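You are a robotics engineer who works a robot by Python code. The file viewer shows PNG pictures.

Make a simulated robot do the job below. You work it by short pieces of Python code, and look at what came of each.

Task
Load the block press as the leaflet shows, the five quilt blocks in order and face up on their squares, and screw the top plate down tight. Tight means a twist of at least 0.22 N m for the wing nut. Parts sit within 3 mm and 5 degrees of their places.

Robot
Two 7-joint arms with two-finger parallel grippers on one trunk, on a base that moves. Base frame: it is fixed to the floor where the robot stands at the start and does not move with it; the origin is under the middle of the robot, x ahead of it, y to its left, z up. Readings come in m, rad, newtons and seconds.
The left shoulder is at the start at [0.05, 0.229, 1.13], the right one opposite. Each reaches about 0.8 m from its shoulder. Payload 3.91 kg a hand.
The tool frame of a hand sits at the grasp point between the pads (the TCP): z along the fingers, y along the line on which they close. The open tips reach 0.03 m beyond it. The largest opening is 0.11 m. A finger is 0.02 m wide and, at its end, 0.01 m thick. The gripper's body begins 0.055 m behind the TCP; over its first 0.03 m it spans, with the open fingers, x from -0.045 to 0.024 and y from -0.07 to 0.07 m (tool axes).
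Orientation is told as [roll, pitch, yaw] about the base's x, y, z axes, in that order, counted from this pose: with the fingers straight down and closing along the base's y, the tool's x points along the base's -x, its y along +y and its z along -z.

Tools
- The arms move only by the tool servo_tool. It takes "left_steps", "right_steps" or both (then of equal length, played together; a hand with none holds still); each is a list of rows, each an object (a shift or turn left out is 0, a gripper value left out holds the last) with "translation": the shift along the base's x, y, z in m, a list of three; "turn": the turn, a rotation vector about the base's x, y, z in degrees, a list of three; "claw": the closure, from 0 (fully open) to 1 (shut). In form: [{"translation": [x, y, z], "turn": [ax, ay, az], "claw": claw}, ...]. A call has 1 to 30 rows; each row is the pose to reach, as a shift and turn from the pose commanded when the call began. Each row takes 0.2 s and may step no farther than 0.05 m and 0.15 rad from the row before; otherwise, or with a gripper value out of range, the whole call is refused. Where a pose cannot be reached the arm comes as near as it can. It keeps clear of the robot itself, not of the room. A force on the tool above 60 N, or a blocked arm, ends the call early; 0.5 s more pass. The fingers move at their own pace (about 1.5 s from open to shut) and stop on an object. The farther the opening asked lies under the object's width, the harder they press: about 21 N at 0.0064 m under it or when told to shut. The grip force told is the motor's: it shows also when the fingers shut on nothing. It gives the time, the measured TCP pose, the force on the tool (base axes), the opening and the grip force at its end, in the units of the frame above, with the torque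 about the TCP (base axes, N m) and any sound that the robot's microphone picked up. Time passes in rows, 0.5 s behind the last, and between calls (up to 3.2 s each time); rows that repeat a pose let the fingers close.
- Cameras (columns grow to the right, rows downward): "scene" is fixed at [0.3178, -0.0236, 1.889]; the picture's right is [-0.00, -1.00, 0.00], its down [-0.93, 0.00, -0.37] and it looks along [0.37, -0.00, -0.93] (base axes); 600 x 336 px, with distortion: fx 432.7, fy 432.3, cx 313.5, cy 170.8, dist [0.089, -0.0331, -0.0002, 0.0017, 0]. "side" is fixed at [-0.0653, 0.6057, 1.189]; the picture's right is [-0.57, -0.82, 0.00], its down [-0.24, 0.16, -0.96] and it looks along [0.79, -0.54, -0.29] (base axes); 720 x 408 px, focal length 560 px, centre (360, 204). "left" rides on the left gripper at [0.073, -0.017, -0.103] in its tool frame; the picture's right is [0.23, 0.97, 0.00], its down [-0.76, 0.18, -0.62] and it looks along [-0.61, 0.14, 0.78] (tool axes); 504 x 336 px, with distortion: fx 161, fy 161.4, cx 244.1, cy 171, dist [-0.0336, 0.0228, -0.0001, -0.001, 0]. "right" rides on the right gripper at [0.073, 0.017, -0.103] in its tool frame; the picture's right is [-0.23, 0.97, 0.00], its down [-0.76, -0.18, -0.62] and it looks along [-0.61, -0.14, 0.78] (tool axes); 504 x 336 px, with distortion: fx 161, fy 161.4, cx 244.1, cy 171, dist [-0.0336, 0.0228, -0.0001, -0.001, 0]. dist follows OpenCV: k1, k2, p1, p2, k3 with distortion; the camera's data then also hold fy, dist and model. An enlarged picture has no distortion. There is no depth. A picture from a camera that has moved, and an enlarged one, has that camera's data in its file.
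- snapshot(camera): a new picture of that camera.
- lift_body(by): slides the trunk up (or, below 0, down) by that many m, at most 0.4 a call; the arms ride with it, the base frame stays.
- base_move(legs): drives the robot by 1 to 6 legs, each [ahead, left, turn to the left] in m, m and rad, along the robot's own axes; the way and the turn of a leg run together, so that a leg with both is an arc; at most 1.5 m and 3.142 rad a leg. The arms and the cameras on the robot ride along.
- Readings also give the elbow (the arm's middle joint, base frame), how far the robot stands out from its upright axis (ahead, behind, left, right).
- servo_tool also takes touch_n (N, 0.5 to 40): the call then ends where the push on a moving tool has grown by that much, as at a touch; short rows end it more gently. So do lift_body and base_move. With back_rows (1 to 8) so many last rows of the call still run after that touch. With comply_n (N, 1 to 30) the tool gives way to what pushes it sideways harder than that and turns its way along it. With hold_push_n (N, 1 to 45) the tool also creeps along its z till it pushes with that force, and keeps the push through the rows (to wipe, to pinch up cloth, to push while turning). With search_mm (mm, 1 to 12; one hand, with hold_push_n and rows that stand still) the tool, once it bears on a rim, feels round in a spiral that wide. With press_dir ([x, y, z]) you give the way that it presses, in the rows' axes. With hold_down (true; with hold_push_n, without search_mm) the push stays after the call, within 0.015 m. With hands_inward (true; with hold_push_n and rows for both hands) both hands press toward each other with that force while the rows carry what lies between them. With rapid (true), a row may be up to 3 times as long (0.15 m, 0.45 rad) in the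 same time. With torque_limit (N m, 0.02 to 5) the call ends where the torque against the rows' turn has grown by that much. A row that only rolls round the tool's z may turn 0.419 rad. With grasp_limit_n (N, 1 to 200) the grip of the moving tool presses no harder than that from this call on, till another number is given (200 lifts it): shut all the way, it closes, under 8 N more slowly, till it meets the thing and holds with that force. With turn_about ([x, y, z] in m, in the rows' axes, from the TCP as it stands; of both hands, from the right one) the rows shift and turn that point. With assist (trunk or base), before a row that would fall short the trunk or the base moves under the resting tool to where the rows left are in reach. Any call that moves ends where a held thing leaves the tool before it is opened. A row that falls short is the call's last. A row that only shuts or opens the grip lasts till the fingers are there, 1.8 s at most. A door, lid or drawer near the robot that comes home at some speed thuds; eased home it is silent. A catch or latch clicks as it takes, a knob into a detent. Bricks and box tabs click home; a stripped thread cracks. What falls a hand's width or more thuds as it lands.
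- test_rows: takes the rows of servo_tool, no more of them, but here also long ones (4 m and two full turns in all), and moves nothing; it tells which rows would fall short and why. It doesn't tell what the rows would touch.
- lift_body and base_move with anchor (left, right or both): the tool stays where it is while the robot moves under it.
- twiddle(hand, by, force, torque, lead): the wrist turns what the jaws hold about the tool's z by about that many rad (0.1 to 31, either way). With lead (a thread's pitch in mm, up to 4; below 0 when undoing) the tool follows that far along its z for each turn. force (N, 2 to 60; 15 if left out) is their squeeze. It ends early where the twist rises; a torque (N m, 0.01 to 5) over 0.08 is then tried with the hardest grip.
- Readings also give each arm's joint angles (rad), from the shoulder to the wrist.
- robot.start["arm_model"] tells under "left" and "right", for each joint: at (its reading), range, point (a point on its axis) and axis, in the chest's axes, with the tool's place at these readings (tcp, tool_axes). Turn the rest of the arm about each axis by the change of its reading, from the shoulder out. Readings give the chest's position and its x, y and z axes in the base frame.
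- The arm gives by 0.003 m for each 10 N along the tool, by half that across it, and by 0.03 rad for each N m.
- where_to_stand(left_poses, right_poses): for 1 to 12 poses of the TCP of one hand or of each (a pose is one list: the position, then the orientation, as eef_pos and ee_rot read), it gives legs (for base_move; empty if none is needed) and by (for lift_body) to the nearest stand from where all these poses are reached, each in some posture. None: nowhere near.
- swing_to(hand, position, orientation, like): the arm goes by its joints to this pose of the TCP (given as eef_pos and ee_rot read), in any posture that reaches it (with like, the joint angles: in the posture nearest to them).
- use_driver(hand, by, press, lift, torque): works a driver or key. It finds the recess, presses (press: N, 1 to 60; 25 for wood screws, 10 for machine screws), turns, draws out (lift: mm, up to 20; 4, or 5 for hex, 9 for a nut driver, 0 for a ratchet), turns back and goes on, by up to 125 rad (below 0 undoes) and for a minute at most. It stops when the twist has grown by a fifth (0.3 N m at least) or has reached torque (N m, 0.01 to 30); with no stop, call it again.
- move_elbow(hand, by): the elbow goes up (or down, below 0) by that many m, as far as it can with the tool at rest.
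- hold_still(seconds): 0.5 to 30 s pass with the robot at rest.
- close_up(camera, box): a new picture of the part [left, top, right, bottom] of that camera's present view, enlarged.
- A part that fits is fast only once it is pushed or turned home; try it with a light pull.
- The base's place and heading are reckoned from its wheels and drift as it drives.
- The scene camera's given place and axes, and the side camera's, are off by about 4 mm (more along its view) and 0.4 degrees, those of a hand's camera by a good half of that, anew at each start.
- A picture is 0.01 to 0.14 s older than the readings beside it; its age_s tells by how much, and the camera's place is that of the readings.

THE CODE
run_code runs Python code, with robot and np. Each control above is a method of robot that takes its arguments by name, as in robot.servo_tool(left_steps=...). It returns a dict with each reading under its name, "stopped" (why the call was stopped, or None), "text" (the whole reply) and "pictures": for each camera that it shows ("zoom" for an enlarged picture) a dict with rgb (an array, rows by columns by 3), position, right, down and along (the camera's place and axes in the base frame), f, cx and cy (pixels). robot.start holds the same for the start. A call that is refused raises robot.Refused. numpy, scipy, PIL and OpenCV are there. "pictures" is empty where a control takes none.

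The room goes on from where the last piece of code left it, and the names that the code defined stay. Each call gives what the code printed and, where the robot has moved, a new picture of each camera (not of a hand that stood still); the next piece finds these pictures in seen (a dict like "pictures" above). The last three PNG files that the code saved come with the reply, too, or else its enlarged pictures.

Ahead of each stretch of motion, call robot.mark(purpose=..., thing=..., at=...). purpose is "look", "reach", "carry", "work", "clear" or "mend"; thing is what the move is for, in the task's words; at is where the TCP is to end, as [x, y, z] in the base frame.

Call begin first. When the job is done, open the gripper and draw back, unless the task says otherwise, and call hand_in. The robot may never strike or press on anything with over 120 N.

Request:
begin()

```text
The code runs in /workdir/runs/start0.
clock: 0.0
left_eef_pos: [0.3056, 0.1742, 1.1392]
left_ee_rot: [0.0, 0.002, 0.0]
left_wrist_force: [-0.4, 0.3, 0.1]
left_wrist_torque: [0.0, -0.04, 0.0]
left_opening: 0.1099
left_grasp_force: 0.0
left_joint angles: [2.199, 0.871, -1.534, 2.133, 2.199, -1.775, 1.337]
left_elbow: [0.225, 0.4532, 1.2567]
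right_eef_pos: [0.3288, -0.1272, 1.1136]
right_ee_rot: [-0.001, 0.0, -0.001]
right_wrist_force: [-0.3, 0.3, -0.3]
right_wrist_torque: [0.0, -0.01, 0.0]
right_opening: 0.1101
right_grasp_force: 0.0
right_joint angles: [1.735, 0.648, -1.126, 2.08, -1.164, 1.965, -1.595]
right_elbow: [0.3025, -0.4013, 1.1803]
trunk travel left (down, up): [-0.35, 0.153]
robot x, y, heading: [0.0003, -0.0018, 0.001]
stands out: [0.379, 0.295, 0.513, 0.47]
chest position: [0.0, -0.0005, 1.13]
chest axes: [[1.0, 0.0, 0.0], [0.0, 1.0, 0.0], [0.0, 0.0, 1.0]]
at 0 s; pictures: scene, right, left, side
```

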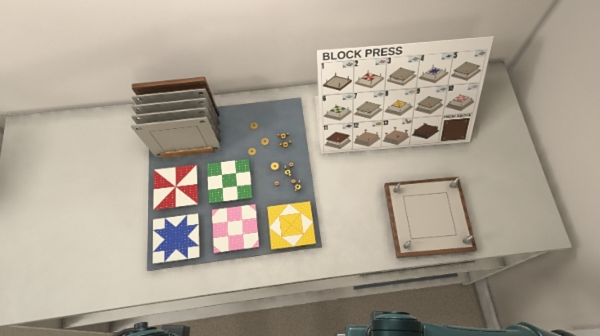

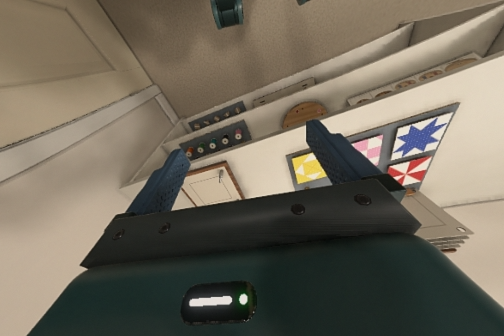

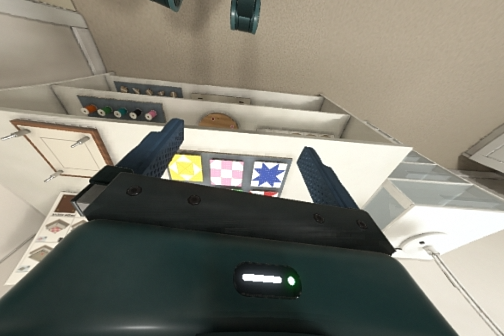

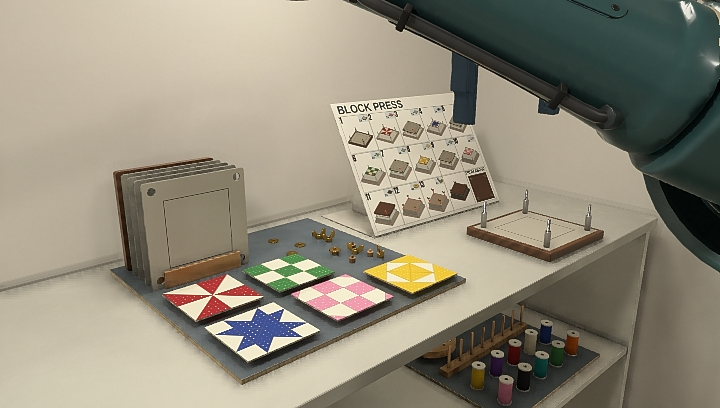

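```python
from PIL import Image
import cv2
def save(p,name):
    Image.fromarray(p['rgb']).save(name)
print(robot.start.keys())
for k,v in robot.start['pictures'].items():
    print(k,{a:(b if a!='rgb' else b.shape) for a,b in v.items()})
r=robot.close_up(camera='scene',box=[310,30,500,160]); z=r['pictures']['zoom']; print({a:(b if a!='rgb' else b.shape) for a,b in z.items()}); save(z,'leaf.png')
r=robot.close_up(camera='side',box=[325,85,505,240]); z=r['pictures']['zoom']; save(z,'leaf2.png')
print(r['text'])
```

```text
dict_keys(['stopped', 'text', 'clock', 'left_eef_pos', 'left_ee_rot', 'left_wrist_force', 'left_wrist_torque', 'left_opening', 'left_grasp_force', 'left_joint angles', 'left_elbow', 'right_eef_pos', 'right_ee_rot', 'right_wrist_force', 'right_wrist_torque', 'right_opening', 'right_grasp_force', 'right_joint angles', 'right_elbow', 'trunk travel left (down, up)', 'robot x, y, heading', 'stands out', 'chest position', 'chest axes', 'pictures', 'arm_model'])
scene {'position': array([ 0.3178, -0.0236,  1.889 ]), 'right': array([-9.e-04, -1.e+00,  0.e+00]), 'down': array([-9.275e-01,  8.000e-04, -3.739e-01]), 'along': array([ 3.739e-01, -3.000e-04, -9.275e-01]), 'f': 432.7, 'cx': 313.5, 'cy': 170.8, 'fy': 432.3, 'dist': array([ 0.089 , -0.0331, -0.0002,  0.0017,  0.    ]), 'model': 'radial', 'age_s': 0.1, 'rgb': (336, 600, 3)}
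right {'position': array([ 0.2546, -0.1098,  1.2154]), 'right': array([0.2291, 0.9734, 0.0017]), 'down': array([ 0.7613, -0.1803,  0.6228]), 'along': array([ 0.6065, -0.1415, -0.7824]), 'f': 161.0, 'cx': 244.1, 'cy': 171.0, 'fy': 161.4, 'dist': array([-0.0336,  0.0228, -0.0001, -0.001 ,  0.    ]), 'model': 'radial', 'age_s': 0.081, 'rgb': (336, 504, 3)}
left {'position': array([0.2342, 0.1565, 1.2418]), 'right': array([-2.274e-01,  9.738e-01, -7.000e-04]), 'down': array([0.7616, 0.1782, 0.623 ]), 'along': array([ 0.6068,  0.1411, -0.7822]), 'f': 161.0, 'cx': 244.1, 'cy': 171.0, 'fy': 161.4, 'dist': array([-0.0336,  0.0228, -0.0001, -0.001 ,  0.    ]), 'model': 'radial', 'age_s': 0.097, 'rgb': (336, 504, 3)}
side {'position': array([-0.0653,  0.6057,  1.189 ]), 'right': array([-0.566 , -0.8244,  0.    ]), 'down': array([-0.2351,  0.1614, -0.9585]), 'along': array([ 0.7901, -0.5425, -0.2852]), 'f': 560.5, 'cx': 360.0, 'cy': 204.0, 'age_s': 0.074, 'rgb': (408, 720, 3)}
{'position': array([ 0.3178, -0.0236,  1.889 ]), 'right': array([-9.e-04, -1.e+00,  0.e+00]), 'down': array([-9.275e-01,  8.000e-04, -3.739e-01]), 'along': array([ 3.739e-01, -3.000e-04, -9.275e-01]), 'f': 1112.9, 'cx': 68.6, 'cy': 359.1, 'age_s': 0.1, 'rgb': (332, 600, 3)}
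2.63 times; it has an f, cx and cy of its own
at 0 s; pictures: leaf.png, leaf2.png
```

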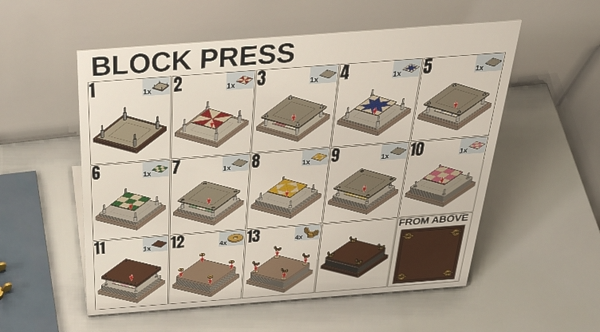

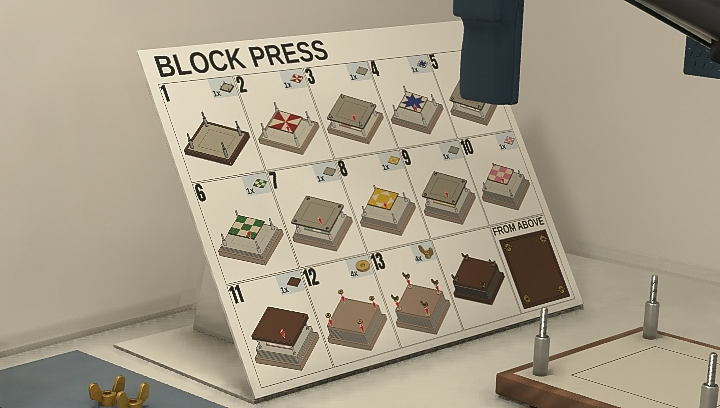

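```python
def zoom(cam,box,name=None,scale=1):
    r=robot.close_up(camera=cam,box=list(box)); z=r['pictures']['zoom']
    if name:
        im=Image.fromarray(z['rgb'])
        if scale!=1: im=im.resize((int(im.width*scale),int(im.height*scale)),Image.LANCZOS)
        im.save(name)
    return z
zoom('scene',[318,55,418,111],'a.png',2)
zoom('scene',[400,48,500,104],'b.png',2)
zoom('scene',[318,100,418,156],'c.png',2)
```

```text
at 0 s; pictures: a.png, b.png, c.png
```

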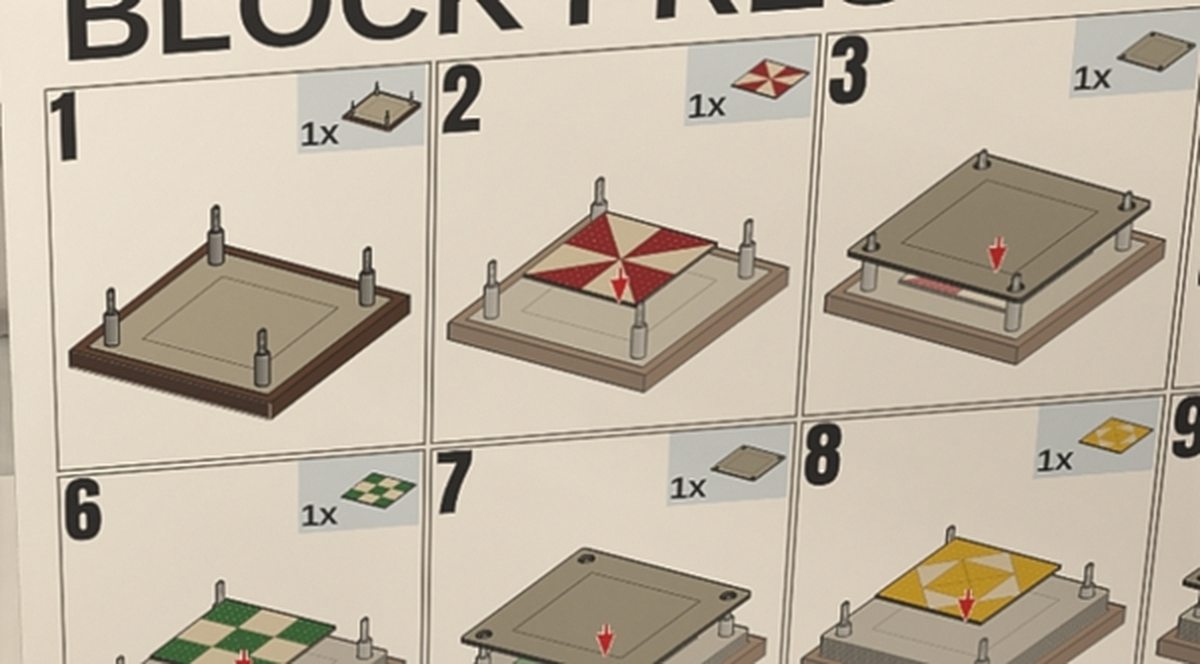

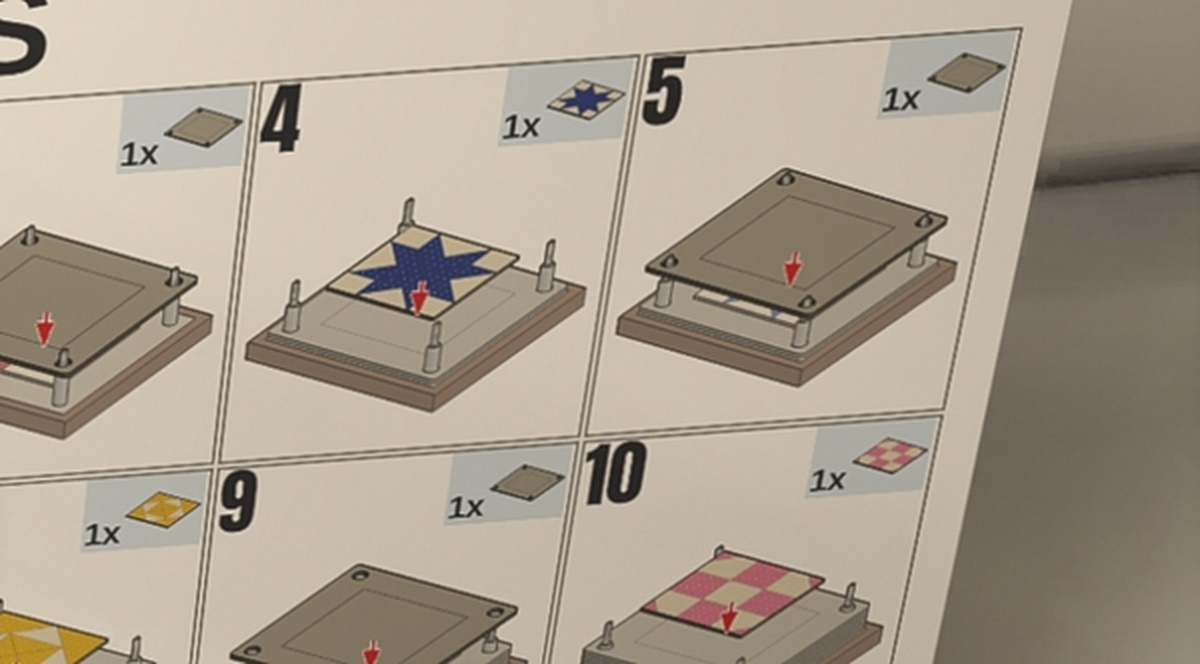

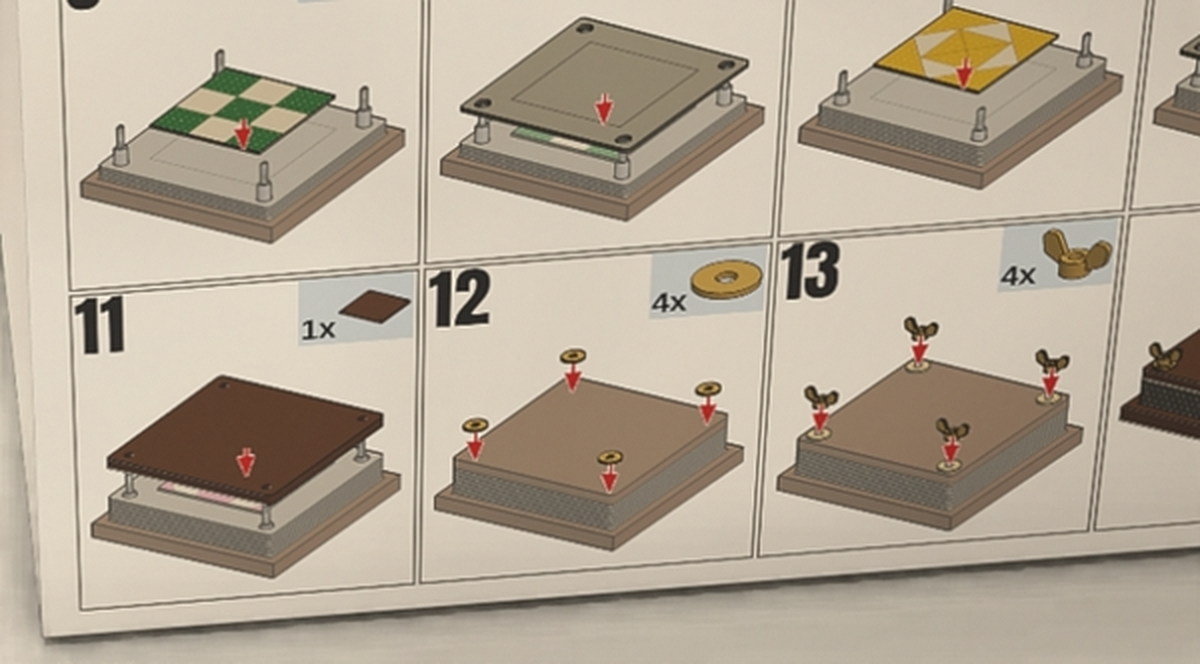

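```python
zoom('scene',[395,95,495,151],'a.png',2)
zoom('scene',[350,170,510,265],'b.png',2)
zoom('scene',[210,115,350,200],'c.png',2)
```

```text
at 0 s; pictures: a.png, b.png, c.png
```

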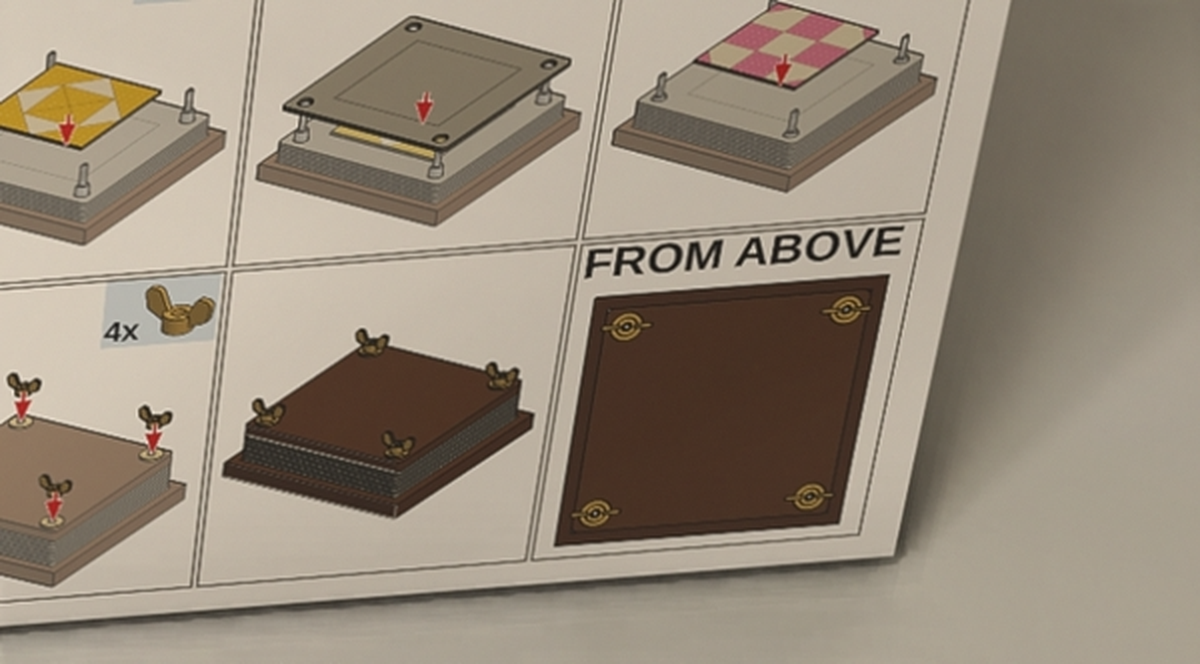

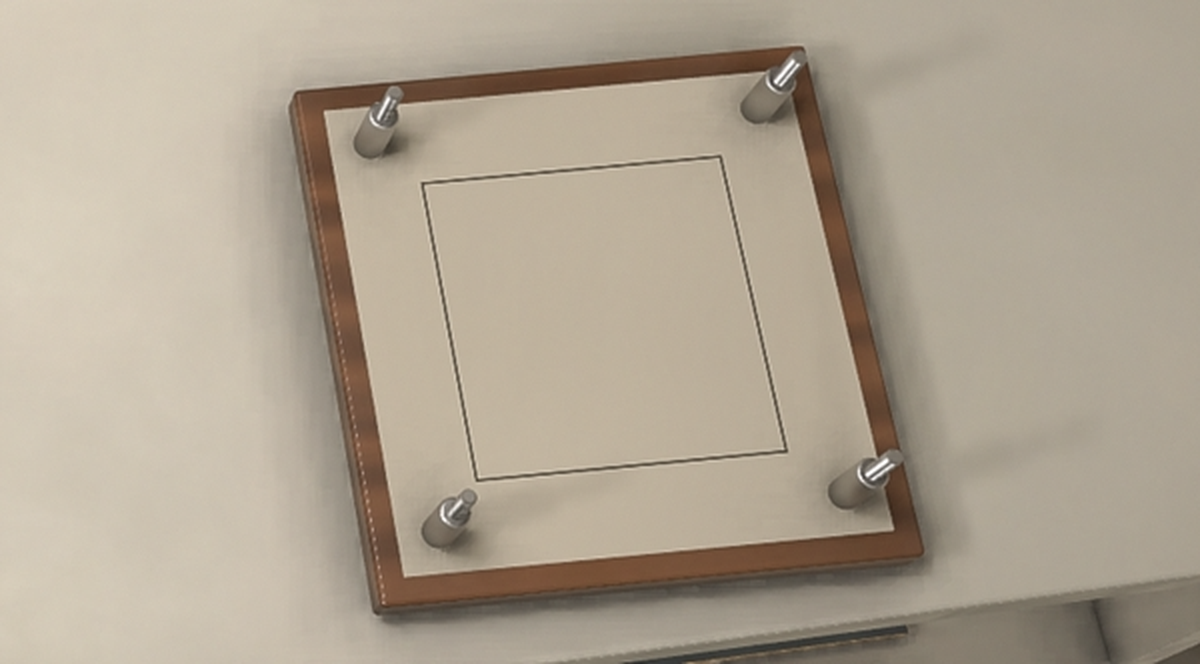

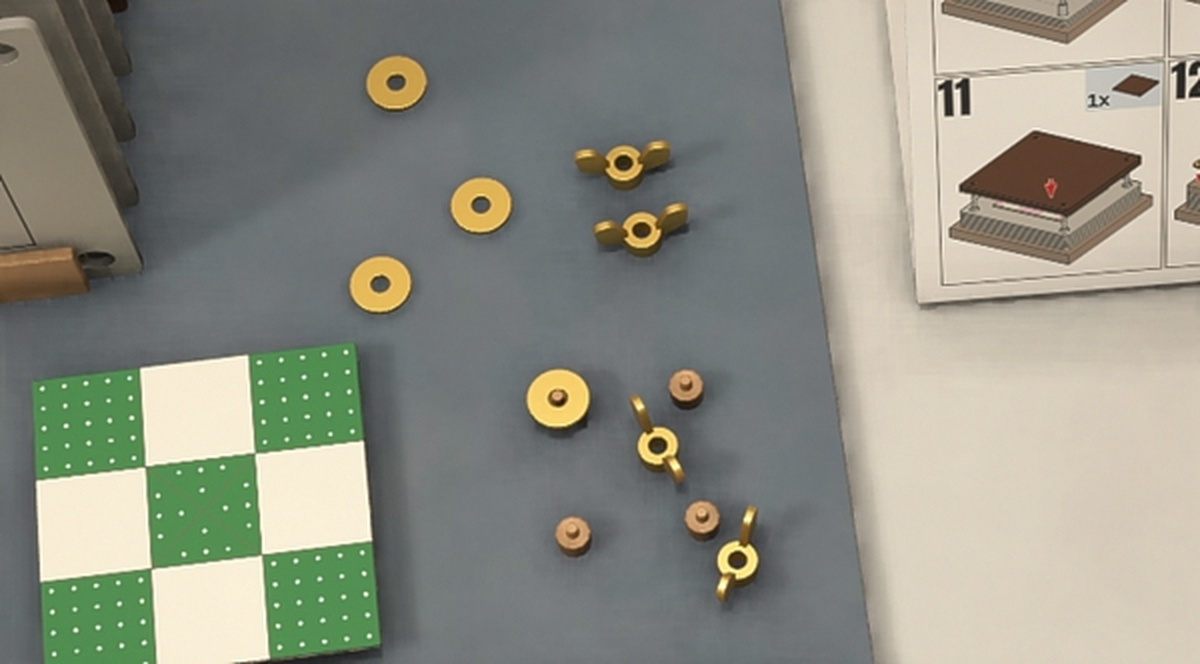

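```python
zoom('side',[80,145,300,300],'a.png',1.6)
zoom('side',[460,180,610,270],'b.png',1.6)
zoom('side',[260,210,400,280],'c.png',1.6)
```

```text
at 0 s; pictures: a.png, b.png, c.png
```

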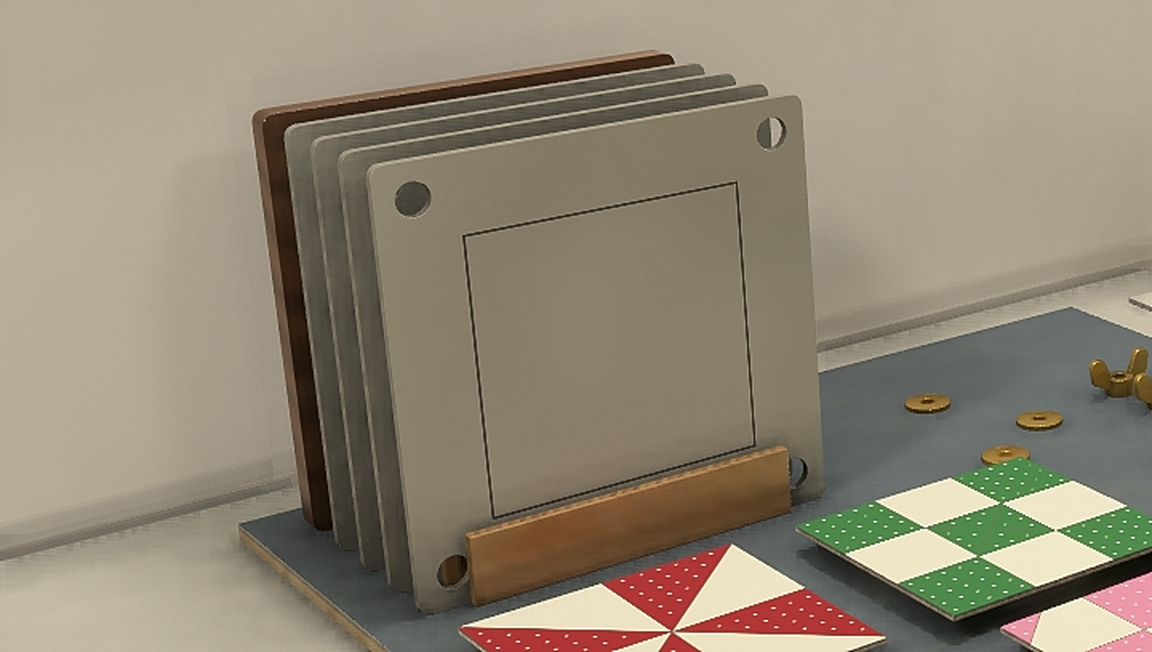

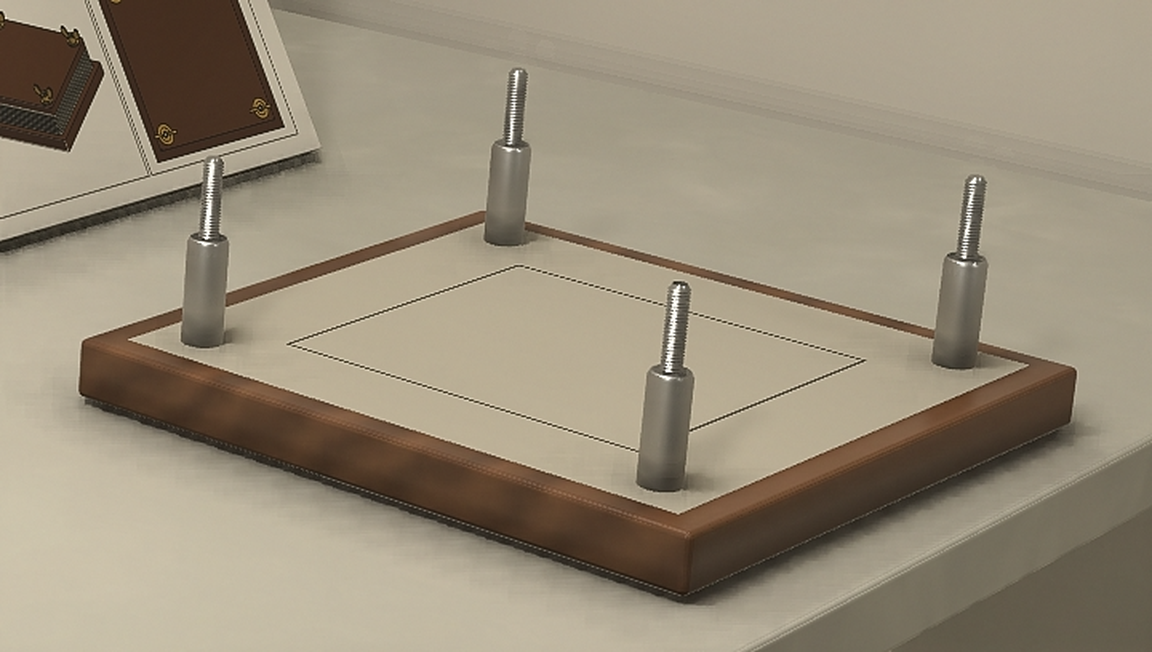

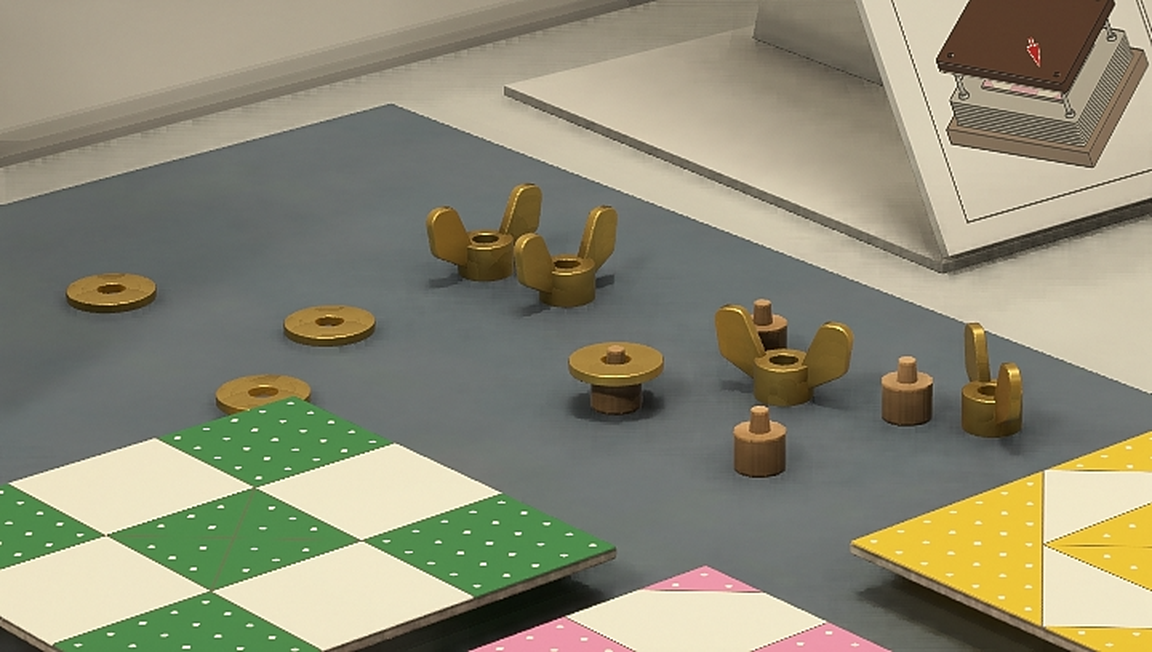

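```python
zoom('side',[150,240,480,390],'a.png',1.6)
zoom('scene',[135,150,335,270],'b.png',2)
zoom('scene',[110,70,270,170],'c.png',2)
```

```text
at 0 s; pictures: a.png, b.png, c.png
```

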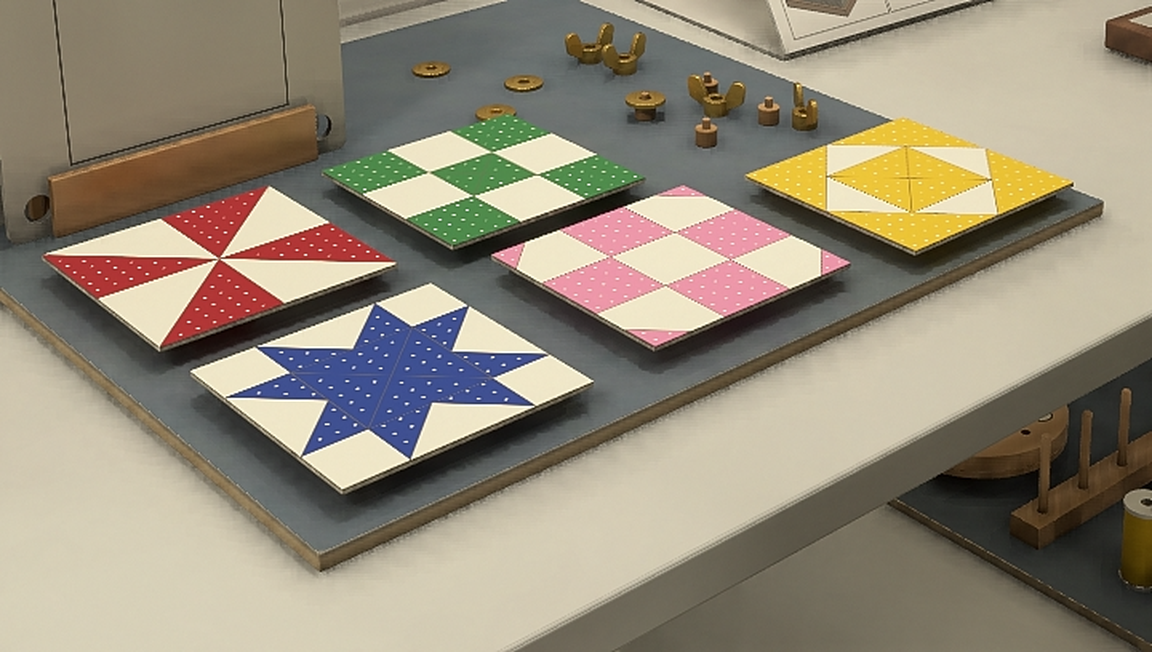

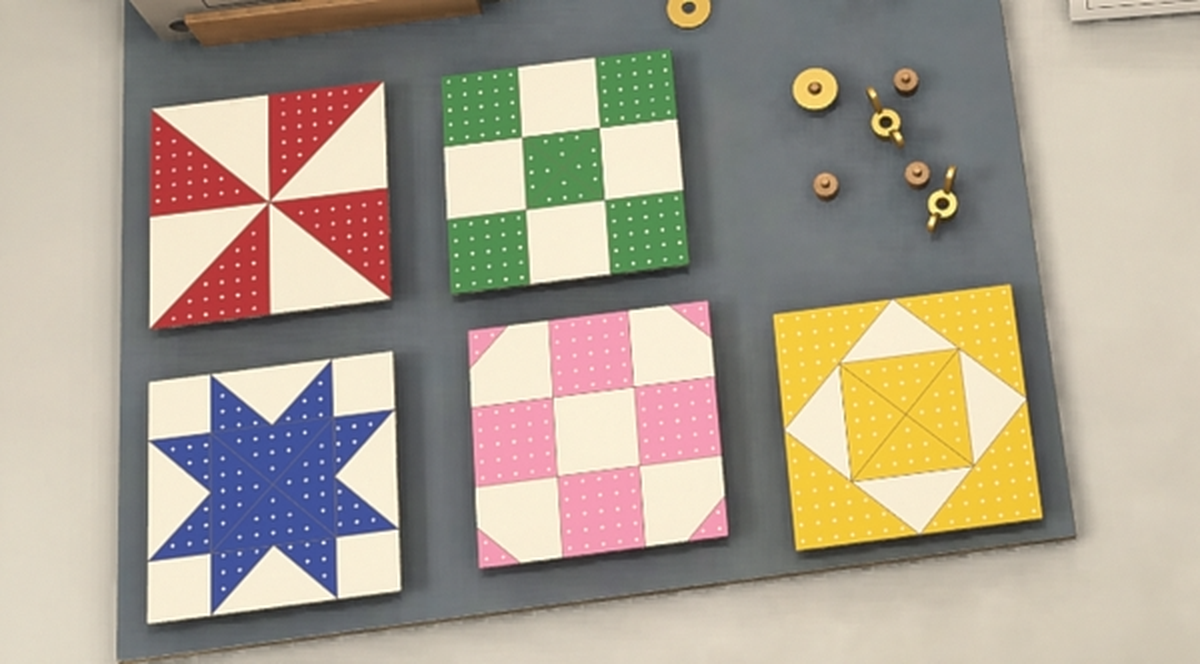

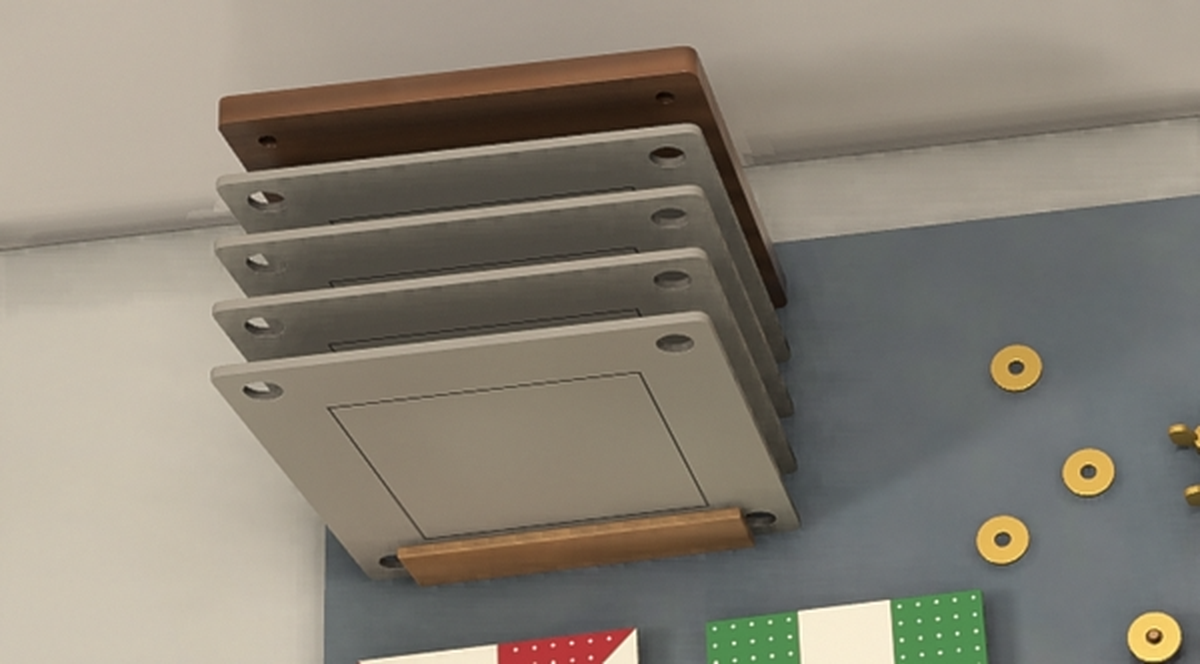

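```python
import numpy as np
from scipy.spatial.transform import Rotation as Rot
from scipy.optimize import least_squares
np.set_printoptions(precision=4,suppress=True,linewidth=160)
def ray(p,u,v):
    if p.get('dist') is not None and np.any(np.array(p['dist'])!=0):
        K=np.array([[p['f'],0,p['cx']],[0,p.get('fy',p['f']),p['cy']],[0,0,1.]])
        x,y=cv2.undistortPointsIter(np.array([[[u,v]]],float),K,np.array(p['dist'],float),None,None,(3,100,1e-9))[0,0]
    else:
        x,y=(u-p['cx'])/p['f'],(v-p['cy'])/p.get('fy',p['f'])
    d=x*np.array(p['right'])+y*np.array(p['down'])+np.array(p['along'])
    return np.array(p['position']),d/np.linalg.norm(d)
def proj(p,X):
    X=np.atleast_2d(X)-np.array(p['position'])
    c=np.stack([X@p['right'],X@p['down'],X@p['along']],1)
    x,y=c[:,0]/c[:,2],c[:,1]/c[:,2]
    if p.get('dist') is not None:
        k1,k2,p1,p2,k3=p['dist']; r2=x*x+y*y; g=1+k1*r2+k2*r2**2+k3*r2**3
        x,y=x*g+2*p1*x*y+p2*(r2+2*x*x), y*g+p1*(r2+2*y*y)+2*p2*x*y
    return np.stack([p['cx']+p['f']*x,p['cy']+p.get('fy',p['f'])*y],1)
def onz(p,u,v,z):
    o,d=ray(p,u,v); return o+d*(z-o[2])/d[2]
def tri(*rays):
    A=np.zeros((3,3));b=np.zeros(3)
    for o,d in rays:
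        M=np.eye(3)-np.outer(d,d);A+=M;b+=M@o
    X=np.linalg.solve(A,b)
    return X,[np.linalg.norm((np.eye(3)-np.outer(d,d))@(X-o)) for o,d in rays]
Z={}
Z['sc_press']=zoom('scene',[350,170,510,265])
Z['sd_press']=zoom('side',[460,180,610,270])
Z['sc_blk']=zoom('scene',[135,150,335,270])
Z['sd_blk']=zoom('side',[150,240,480,390])
Z['sc_rack']=zoom('scene',[110,70,270,170])
Z['sd_rack']=zoom('side',[80,145,300,300])
Z['sc_sm']=zoom('scene',[210,115,350,200])
Z['sd_sm']=zoom('side',[260,210,400,280])
def R_(k,u,v):
    s=2 if k.startswith('sc') else 1.6
    return ray(Z[k],(u+.5)/s-.5,(v+.5)/s-.5)
pairs={
'sq_FL':('press',(422,183),(288,344)),'sq_FR':('press',(721,156),(520,265)),'sq_NR':('press',(787,451),(865,360)),
'lin_FL':('press',(324,111),(129,339)),'lin_NL':('press',(404,577),(679,514)),'lin_NR':('press',(894,530),(1029,365)),
'st_FL':('press',(396,93),(214,158)),'st_FR':('press',(799,58),(518,70)),'st_NL':('press',(469,496),(680,284)),'st_NR':('press',(895,456),(976,177)),
'red_FL':('blk',(152,109),(43,255)),'red_FR':('blk',(384,82),(269,186)),'red_NR':('blk',(391,298),(397,262)),'red_NL':('blk',(150,328),(160,346)),
'blu_FL':('blk',(148,382),(191,374)),'blu_FR':('blk',(392,351),(431,283)),'blu_NR':('blk',(401,590),(593,381)),'blu_NL':('blk',(148,623),(342,489)),
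'grn_FL':('blk',(442,76),(323,171)),'grn_FR':('blk',(671,50),(517,115)),'grn_NR':('blk',(689,265),(646,177)),'grn_NL':('blk',(452,293),(453,246)),
'pnk_FL':('blk',(468,331),(492,256)),'pnk_FR':('blk',(708,301),(685,185)),'pnk_NR':('blk',(728,536),(851,262)),'pnk_NL':('blk',(480,568),(655,346)),
'yel_FL':('blk',(773,315),(745,177)),'yel_FR':('blk',(1011,285),(904,118)),'yel_NR':('blk',(1042,518),(1074,182)),'yel_NL':('blk',(797,550),(916,251)),
'mat_NL':('blk',(117,659),(320,555)),'mat_NR':('blk',(1076,535),(1103,201)),
'h_TL':('rack',(262,390),(413,199)),'h_TR':('rack',(675,343),(771,133)),'sqb_TL':('rack',(329,408),(463,236)),'sqb_TR':('rack',(640,372),(737,182)),
'h_BR':('rack',(759,519),(795,471)),'h_BL':('rack',(393,561),(453,572)),
'w1':('sm',(396,82),(111,288)),'w2':('sm',(481,204),(329,321)),'w3':('sm',(380,283),(263,391)),'w4':('sm',(558,397),(616,359)),
'n1':('sm',(623,162),(485,238)),'n2':('sm',(641,230),(566,263)),'n3':('sm',(657,445),(784,359)),'n4':('sm',(737,560),(991,391)),
'peg2':('sm',(685,382),(762,301)),'peg3':('sm',(572,530),(759,408)),'peg4':('sm',(702,514),(906,358)),
}
P={}
for k,(g,a,b) in pairs.items():
    X,e=tri(R_('sc_'+g,*a),R_('sd_'+g,*b));P[k]=X
    print(k,X,round(e[0]*2000,1))
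```

```text
sq_FL [ 0.6849 -0.2562  0.8081] 7.6
sq_FR [ 0.6953 -0.3696  0.8086] 7.6
sq_NR [ 0.5823 -0.3808  0.8084] 7.3
lin_FL [ 0.7136 -0.2213  0.8082] 7.6
lin_NL [ 0.5366 -0.2387  0.8076] 6.9
lin_NR [ 0.5535 -0.4157  0.8083] 7.4
st_FL [ 0.7005 -0.2375  0.8631] 7.7
st_FR [ 0.7138 -0.3842  0.8638] 7.9
st_NL [ 0.5532 -0.2521  0.8628] 6.5
st_NR [ 0.567  -0.3996  0.8634] 6.8
red_FL [0.7604 0.4069 0.8059] 7.0
red_FR [0.7749 0.2954 0.8061] 7.8
red_NR [0.6641 0.2806 0.8064] 7.1
red_NL [0.6491 0.3922 0.806 ] 6.3
blu_FL [0.623  0.3894 0.8048] 5.0
blu_FR [0.638  0.2772 0.8062] 6.3
blu_NR [0.5265 0.2622 0.8058] 6.3
blu_NL [0.5115 0.3741 0.8056] 5.6
grn_FL [0.7779 0.2669 0.8061] 6.9
grn_FR [0.7905 0.1541 0.8066] 4.0
grn_NR [0.6806 0.1407 0.8067] 7.6
grn_NL [0.6668 0.2521 0.8055] 6.8
pnk_FL [0.6479 0.2426 0.8056] 6.3
pnk_FR [0.6625 0.1304 0.8067] 6.7
pnk_NR [0.551  0.1157 0.8067] 6.7
pnk_NL [0.5364 0.2273 0.806 ] 6.3
yel_FL [0.656  0.0997 0.8057] 6.8
yel_FR [ 0.6707 -0.0124  0.8064] 7.2
yel_NR [ 0.5593 -0.027   0.8067] 6.8
yel_NL [0.5447 0.0841 0.806 ] 6.5
mat_NL [0.4972 0.3899 0.7931] 4.3
mat_NR [ 0.5543 -0.0426  0.7946] 7.2
h_TL [0.8046 0.3963 0.9578] 6.7
h_TR [0.8241 0.2484 0.9582] 7.8
sqb_TL [0.8067 0.3789 0.9401] 7.7
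sqb_TR [0.8215 0.2653 0.9407] 7.7
h_BR [0.8218 0.2484 0.8112] 7.8
h_BL [0.8031 0.397  0.8098] 6.8
w1 [0.8997 0.1484 0.7977] 8.7
w2 [0.8505 0.1153 0.7975] 8.4
w3 [0.8193 0.1497 0.7976] 7.9
w4 [0.7718 0.084  0.8063] 7.6
n1 [0.8639 0.0642 0.8044] 8.3
n2 [0.837  0.0571 0.8044] 8.4
n3 [0.7546 0.0493 0.8043] 7.5
n4 [0.7127 0.0211 0.8038] 7.7
peg2 [0.7764 0.0402 0.8097] 8.7
peg3 [0.7218 0.0776 0.8093] 8.4
peg4 [0.7276 0.0334 0.8095] 8.7
at 0 s; pictures: 021_zoom.png, 022_zoom.png, 023_zoom.png
```

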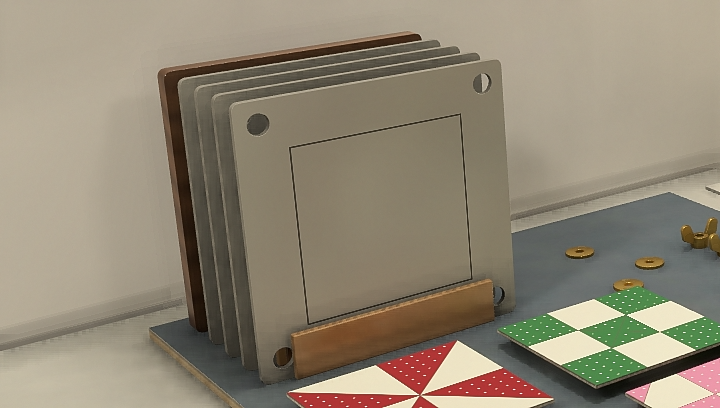

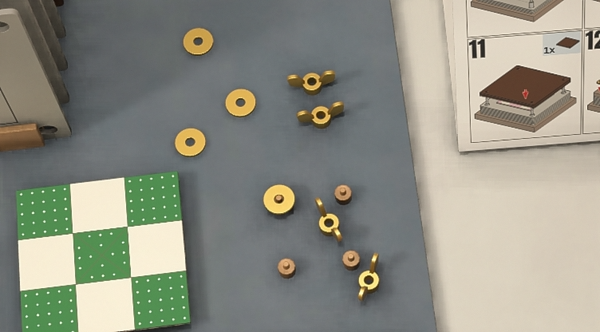

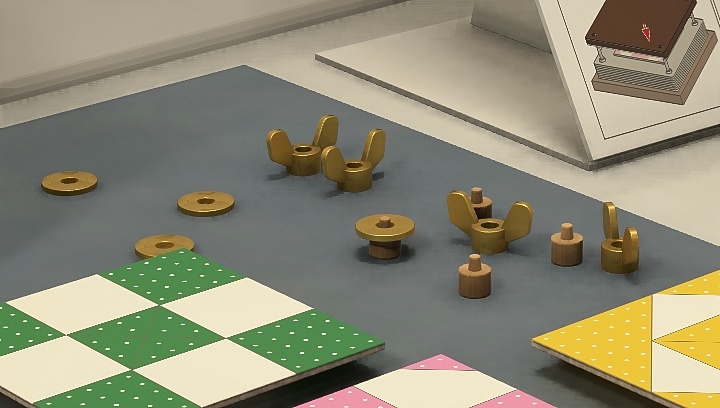

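```python
import pprint
pprint.pprint(robot.start['arm_model'],width=150)
zoom('side',[400,0,640,136],'a.png',1.6)
zoom('left',[90,100,230,200],'b.png',2)
zoom('right',[280,105,420,205],'c.png',2)
sc=robot.start['pictures']['scene']
for uv in [(0,324),(150,303),(300,284),(440,265),(570,247),(5,115),(506,62)]:
    print(uv,onz(sc,*uv,0.789))
```

```text
{'left': {'at': [2.19824, 0.8704, -1.53414, 2.13314, 2.19946, -1.77535, 1.33779],
          'axis': [[0.0, -1.0, 0.0],
                   [-0.5871, 0.0, 0.8095],
                   [-0.5217, -0.7646, -0.3784],
                   [0.6094, -0.0236, -0.7925],
                   [-0.2269, 0.9525, -0.2029],
                   [-0.9728, -0.2316, 0.001],
                   [0.001, 0.0, 1.0]],
          'point': [[0.05, 0.1646, 0.0],
                    [0.05, 0.229, 0.0],
                    [0.0985, 0.3001, 0.0352],
                    [0.2237, 0.4531, 0.1269],
                    [0.2607, 0.3678, 0.1578],
                    [0.3069, 0.1735, 0.1992],
                    [0.3069, 0.1735, 0.1442]],
          'range': [[-1.15192, 2.96706],
                    [-0.40143, 2.56563],
                    [-2.56563, 2.56563],
                    [0.03491, 2.51327],
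                    [-2.86234, 2.86234],
                    [-2.00713, 2.00713],
                    [-3.00197, 3.00197]],
          'slides': [False, False, False, False, False, False, False],
          'tcp': [0.3068, 0.1735, 0.0092],
          'tool_axes': [[-1.0, -0.0007, 0.001], [-0.0007, 1.0, 0.0], [-0.001, 0.0, -1.0]]},
 'right': {'at': [1.73521, 0.64699, -1.12644, 2.08026, -1.16483, 1.96437, -1.59506],
           'axis': [[0.0, -1.0, 0.0],
                    [0.1637, 0.0, -0.9865],
                    [0.7871, -0.6028, 0.1306],
                    [-0.4035, -0.343, 0.8482],
                    [0.0234, 0.9229, 0.3843],
                    [-0.9997, 0.0252, 0.0002],
                    [-0.0002, 0.0009, -1.0]],
           'point': [[0.05, -0.1646, 0.0],
                     [0.05, -0.229, 0.0],
                     [0.1232, -0.2851, 0.0122],
                     [0.3033, -0.4015, 0.0508],
                     [0.3239, -0.3164, 0.0949],
                     [0.3286, -0.1281, 0.1734],
                     [0.3286, -0.128, 0.1184]],
           'range': [[-1.15192, 2.96706],
                     [-0.40143, 2.56563],
                     [-2.56563, 2.56563],
                     [0.03491, 2.51327],
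                     [-2.86234, 2.86234],
                     [-2.00713, 2.00713],
                     [-3.00197, 3.00197]],
           'slides': [False, False, False, False, False, False, False],
           'tcp': [0.3286, -0.1279, -0.0166],
           'tool_axes': [[-1.0, 0.001, 0.0002], [0.001, 1.0, 0.0009], [-0.0002, 0.0009, -1.0]]}}
(0, 324) [0.3784 0.7043 0.789 ]
(150, 303) [0.4187 0.3697 0.789 ]
(300, 284) [0.4599 0.0097 0.789 ]
(440, 265) [ 0.5075 -0.3388  0.789 ]
(570, 247) [ 0.5558 -0.6618  0.789 ]
(5, 115) [0.9301 0.8384 0.789 ]
(506, 62) [ 1.1104 -0.597   0.789 ]
at 0 s; pictures: a.png, b.png, c.png
```

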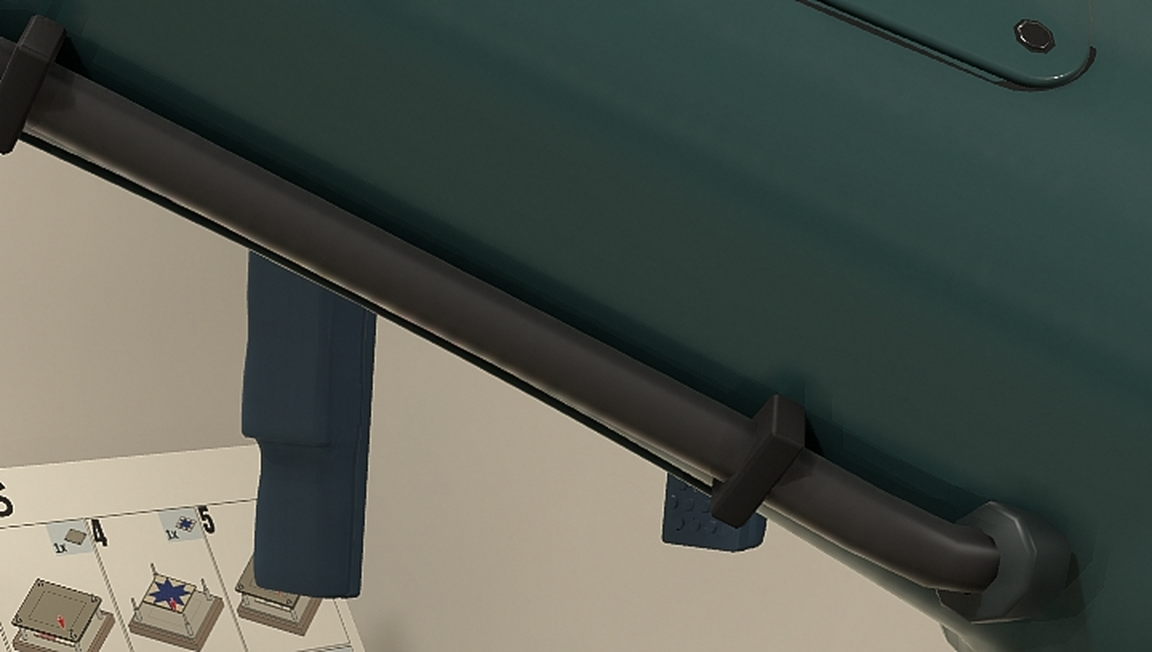

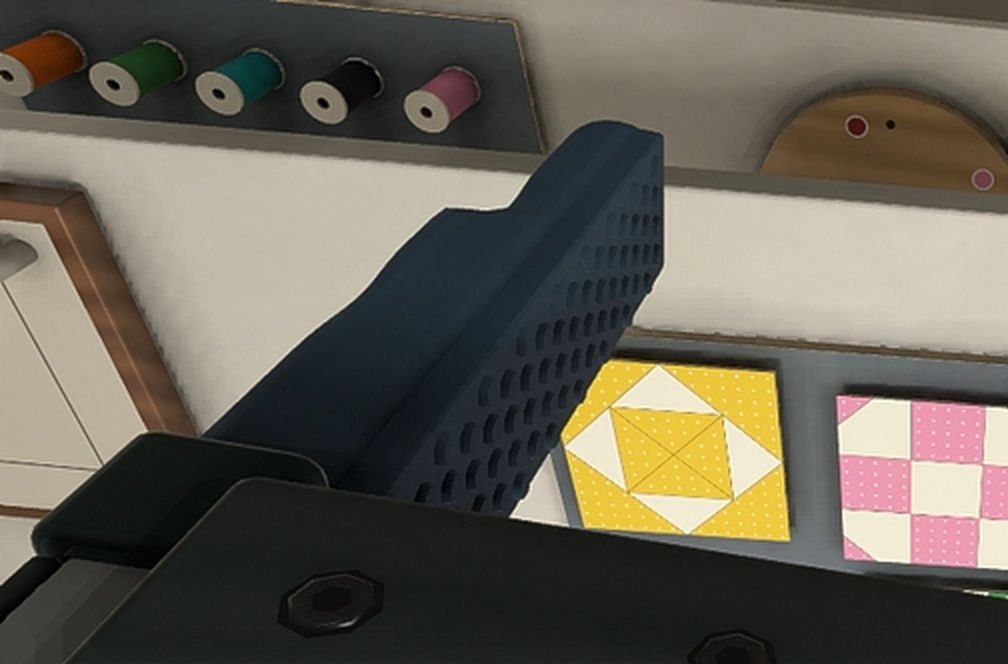

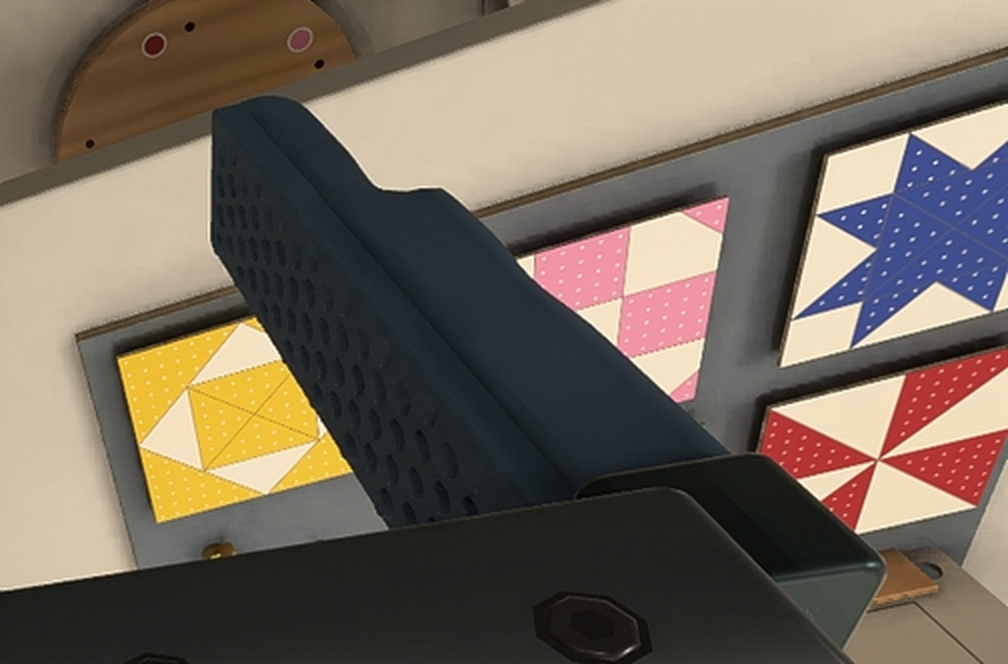

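```python
L0=robot.start['pictures']['left'];R0=robot.start['pictures']['right']
print(onz(L0,243,32,0.06),onz(L0,167,10,0.06),onz(R0,228,28,0.06),onz(R0,305,3,0.06))
Z['l_a']=zoom('left',[150,130,310,210],'a.png',2)
Z['l_b']=zoom('left',[0,110,130,200],'b.png',2)
Z['r_a']=zoom('right',[275,95,470,205],'c.png',2)
```

```text
[0.1845 0.1385 0.06  ] [ 0.194 -0.268  0.06 ] [ 0.1693 -0.1766  0.06  ] [0.1709 0.2281 0.06  ]
at 0 s; pictures: a.png, b.png, c.png
```

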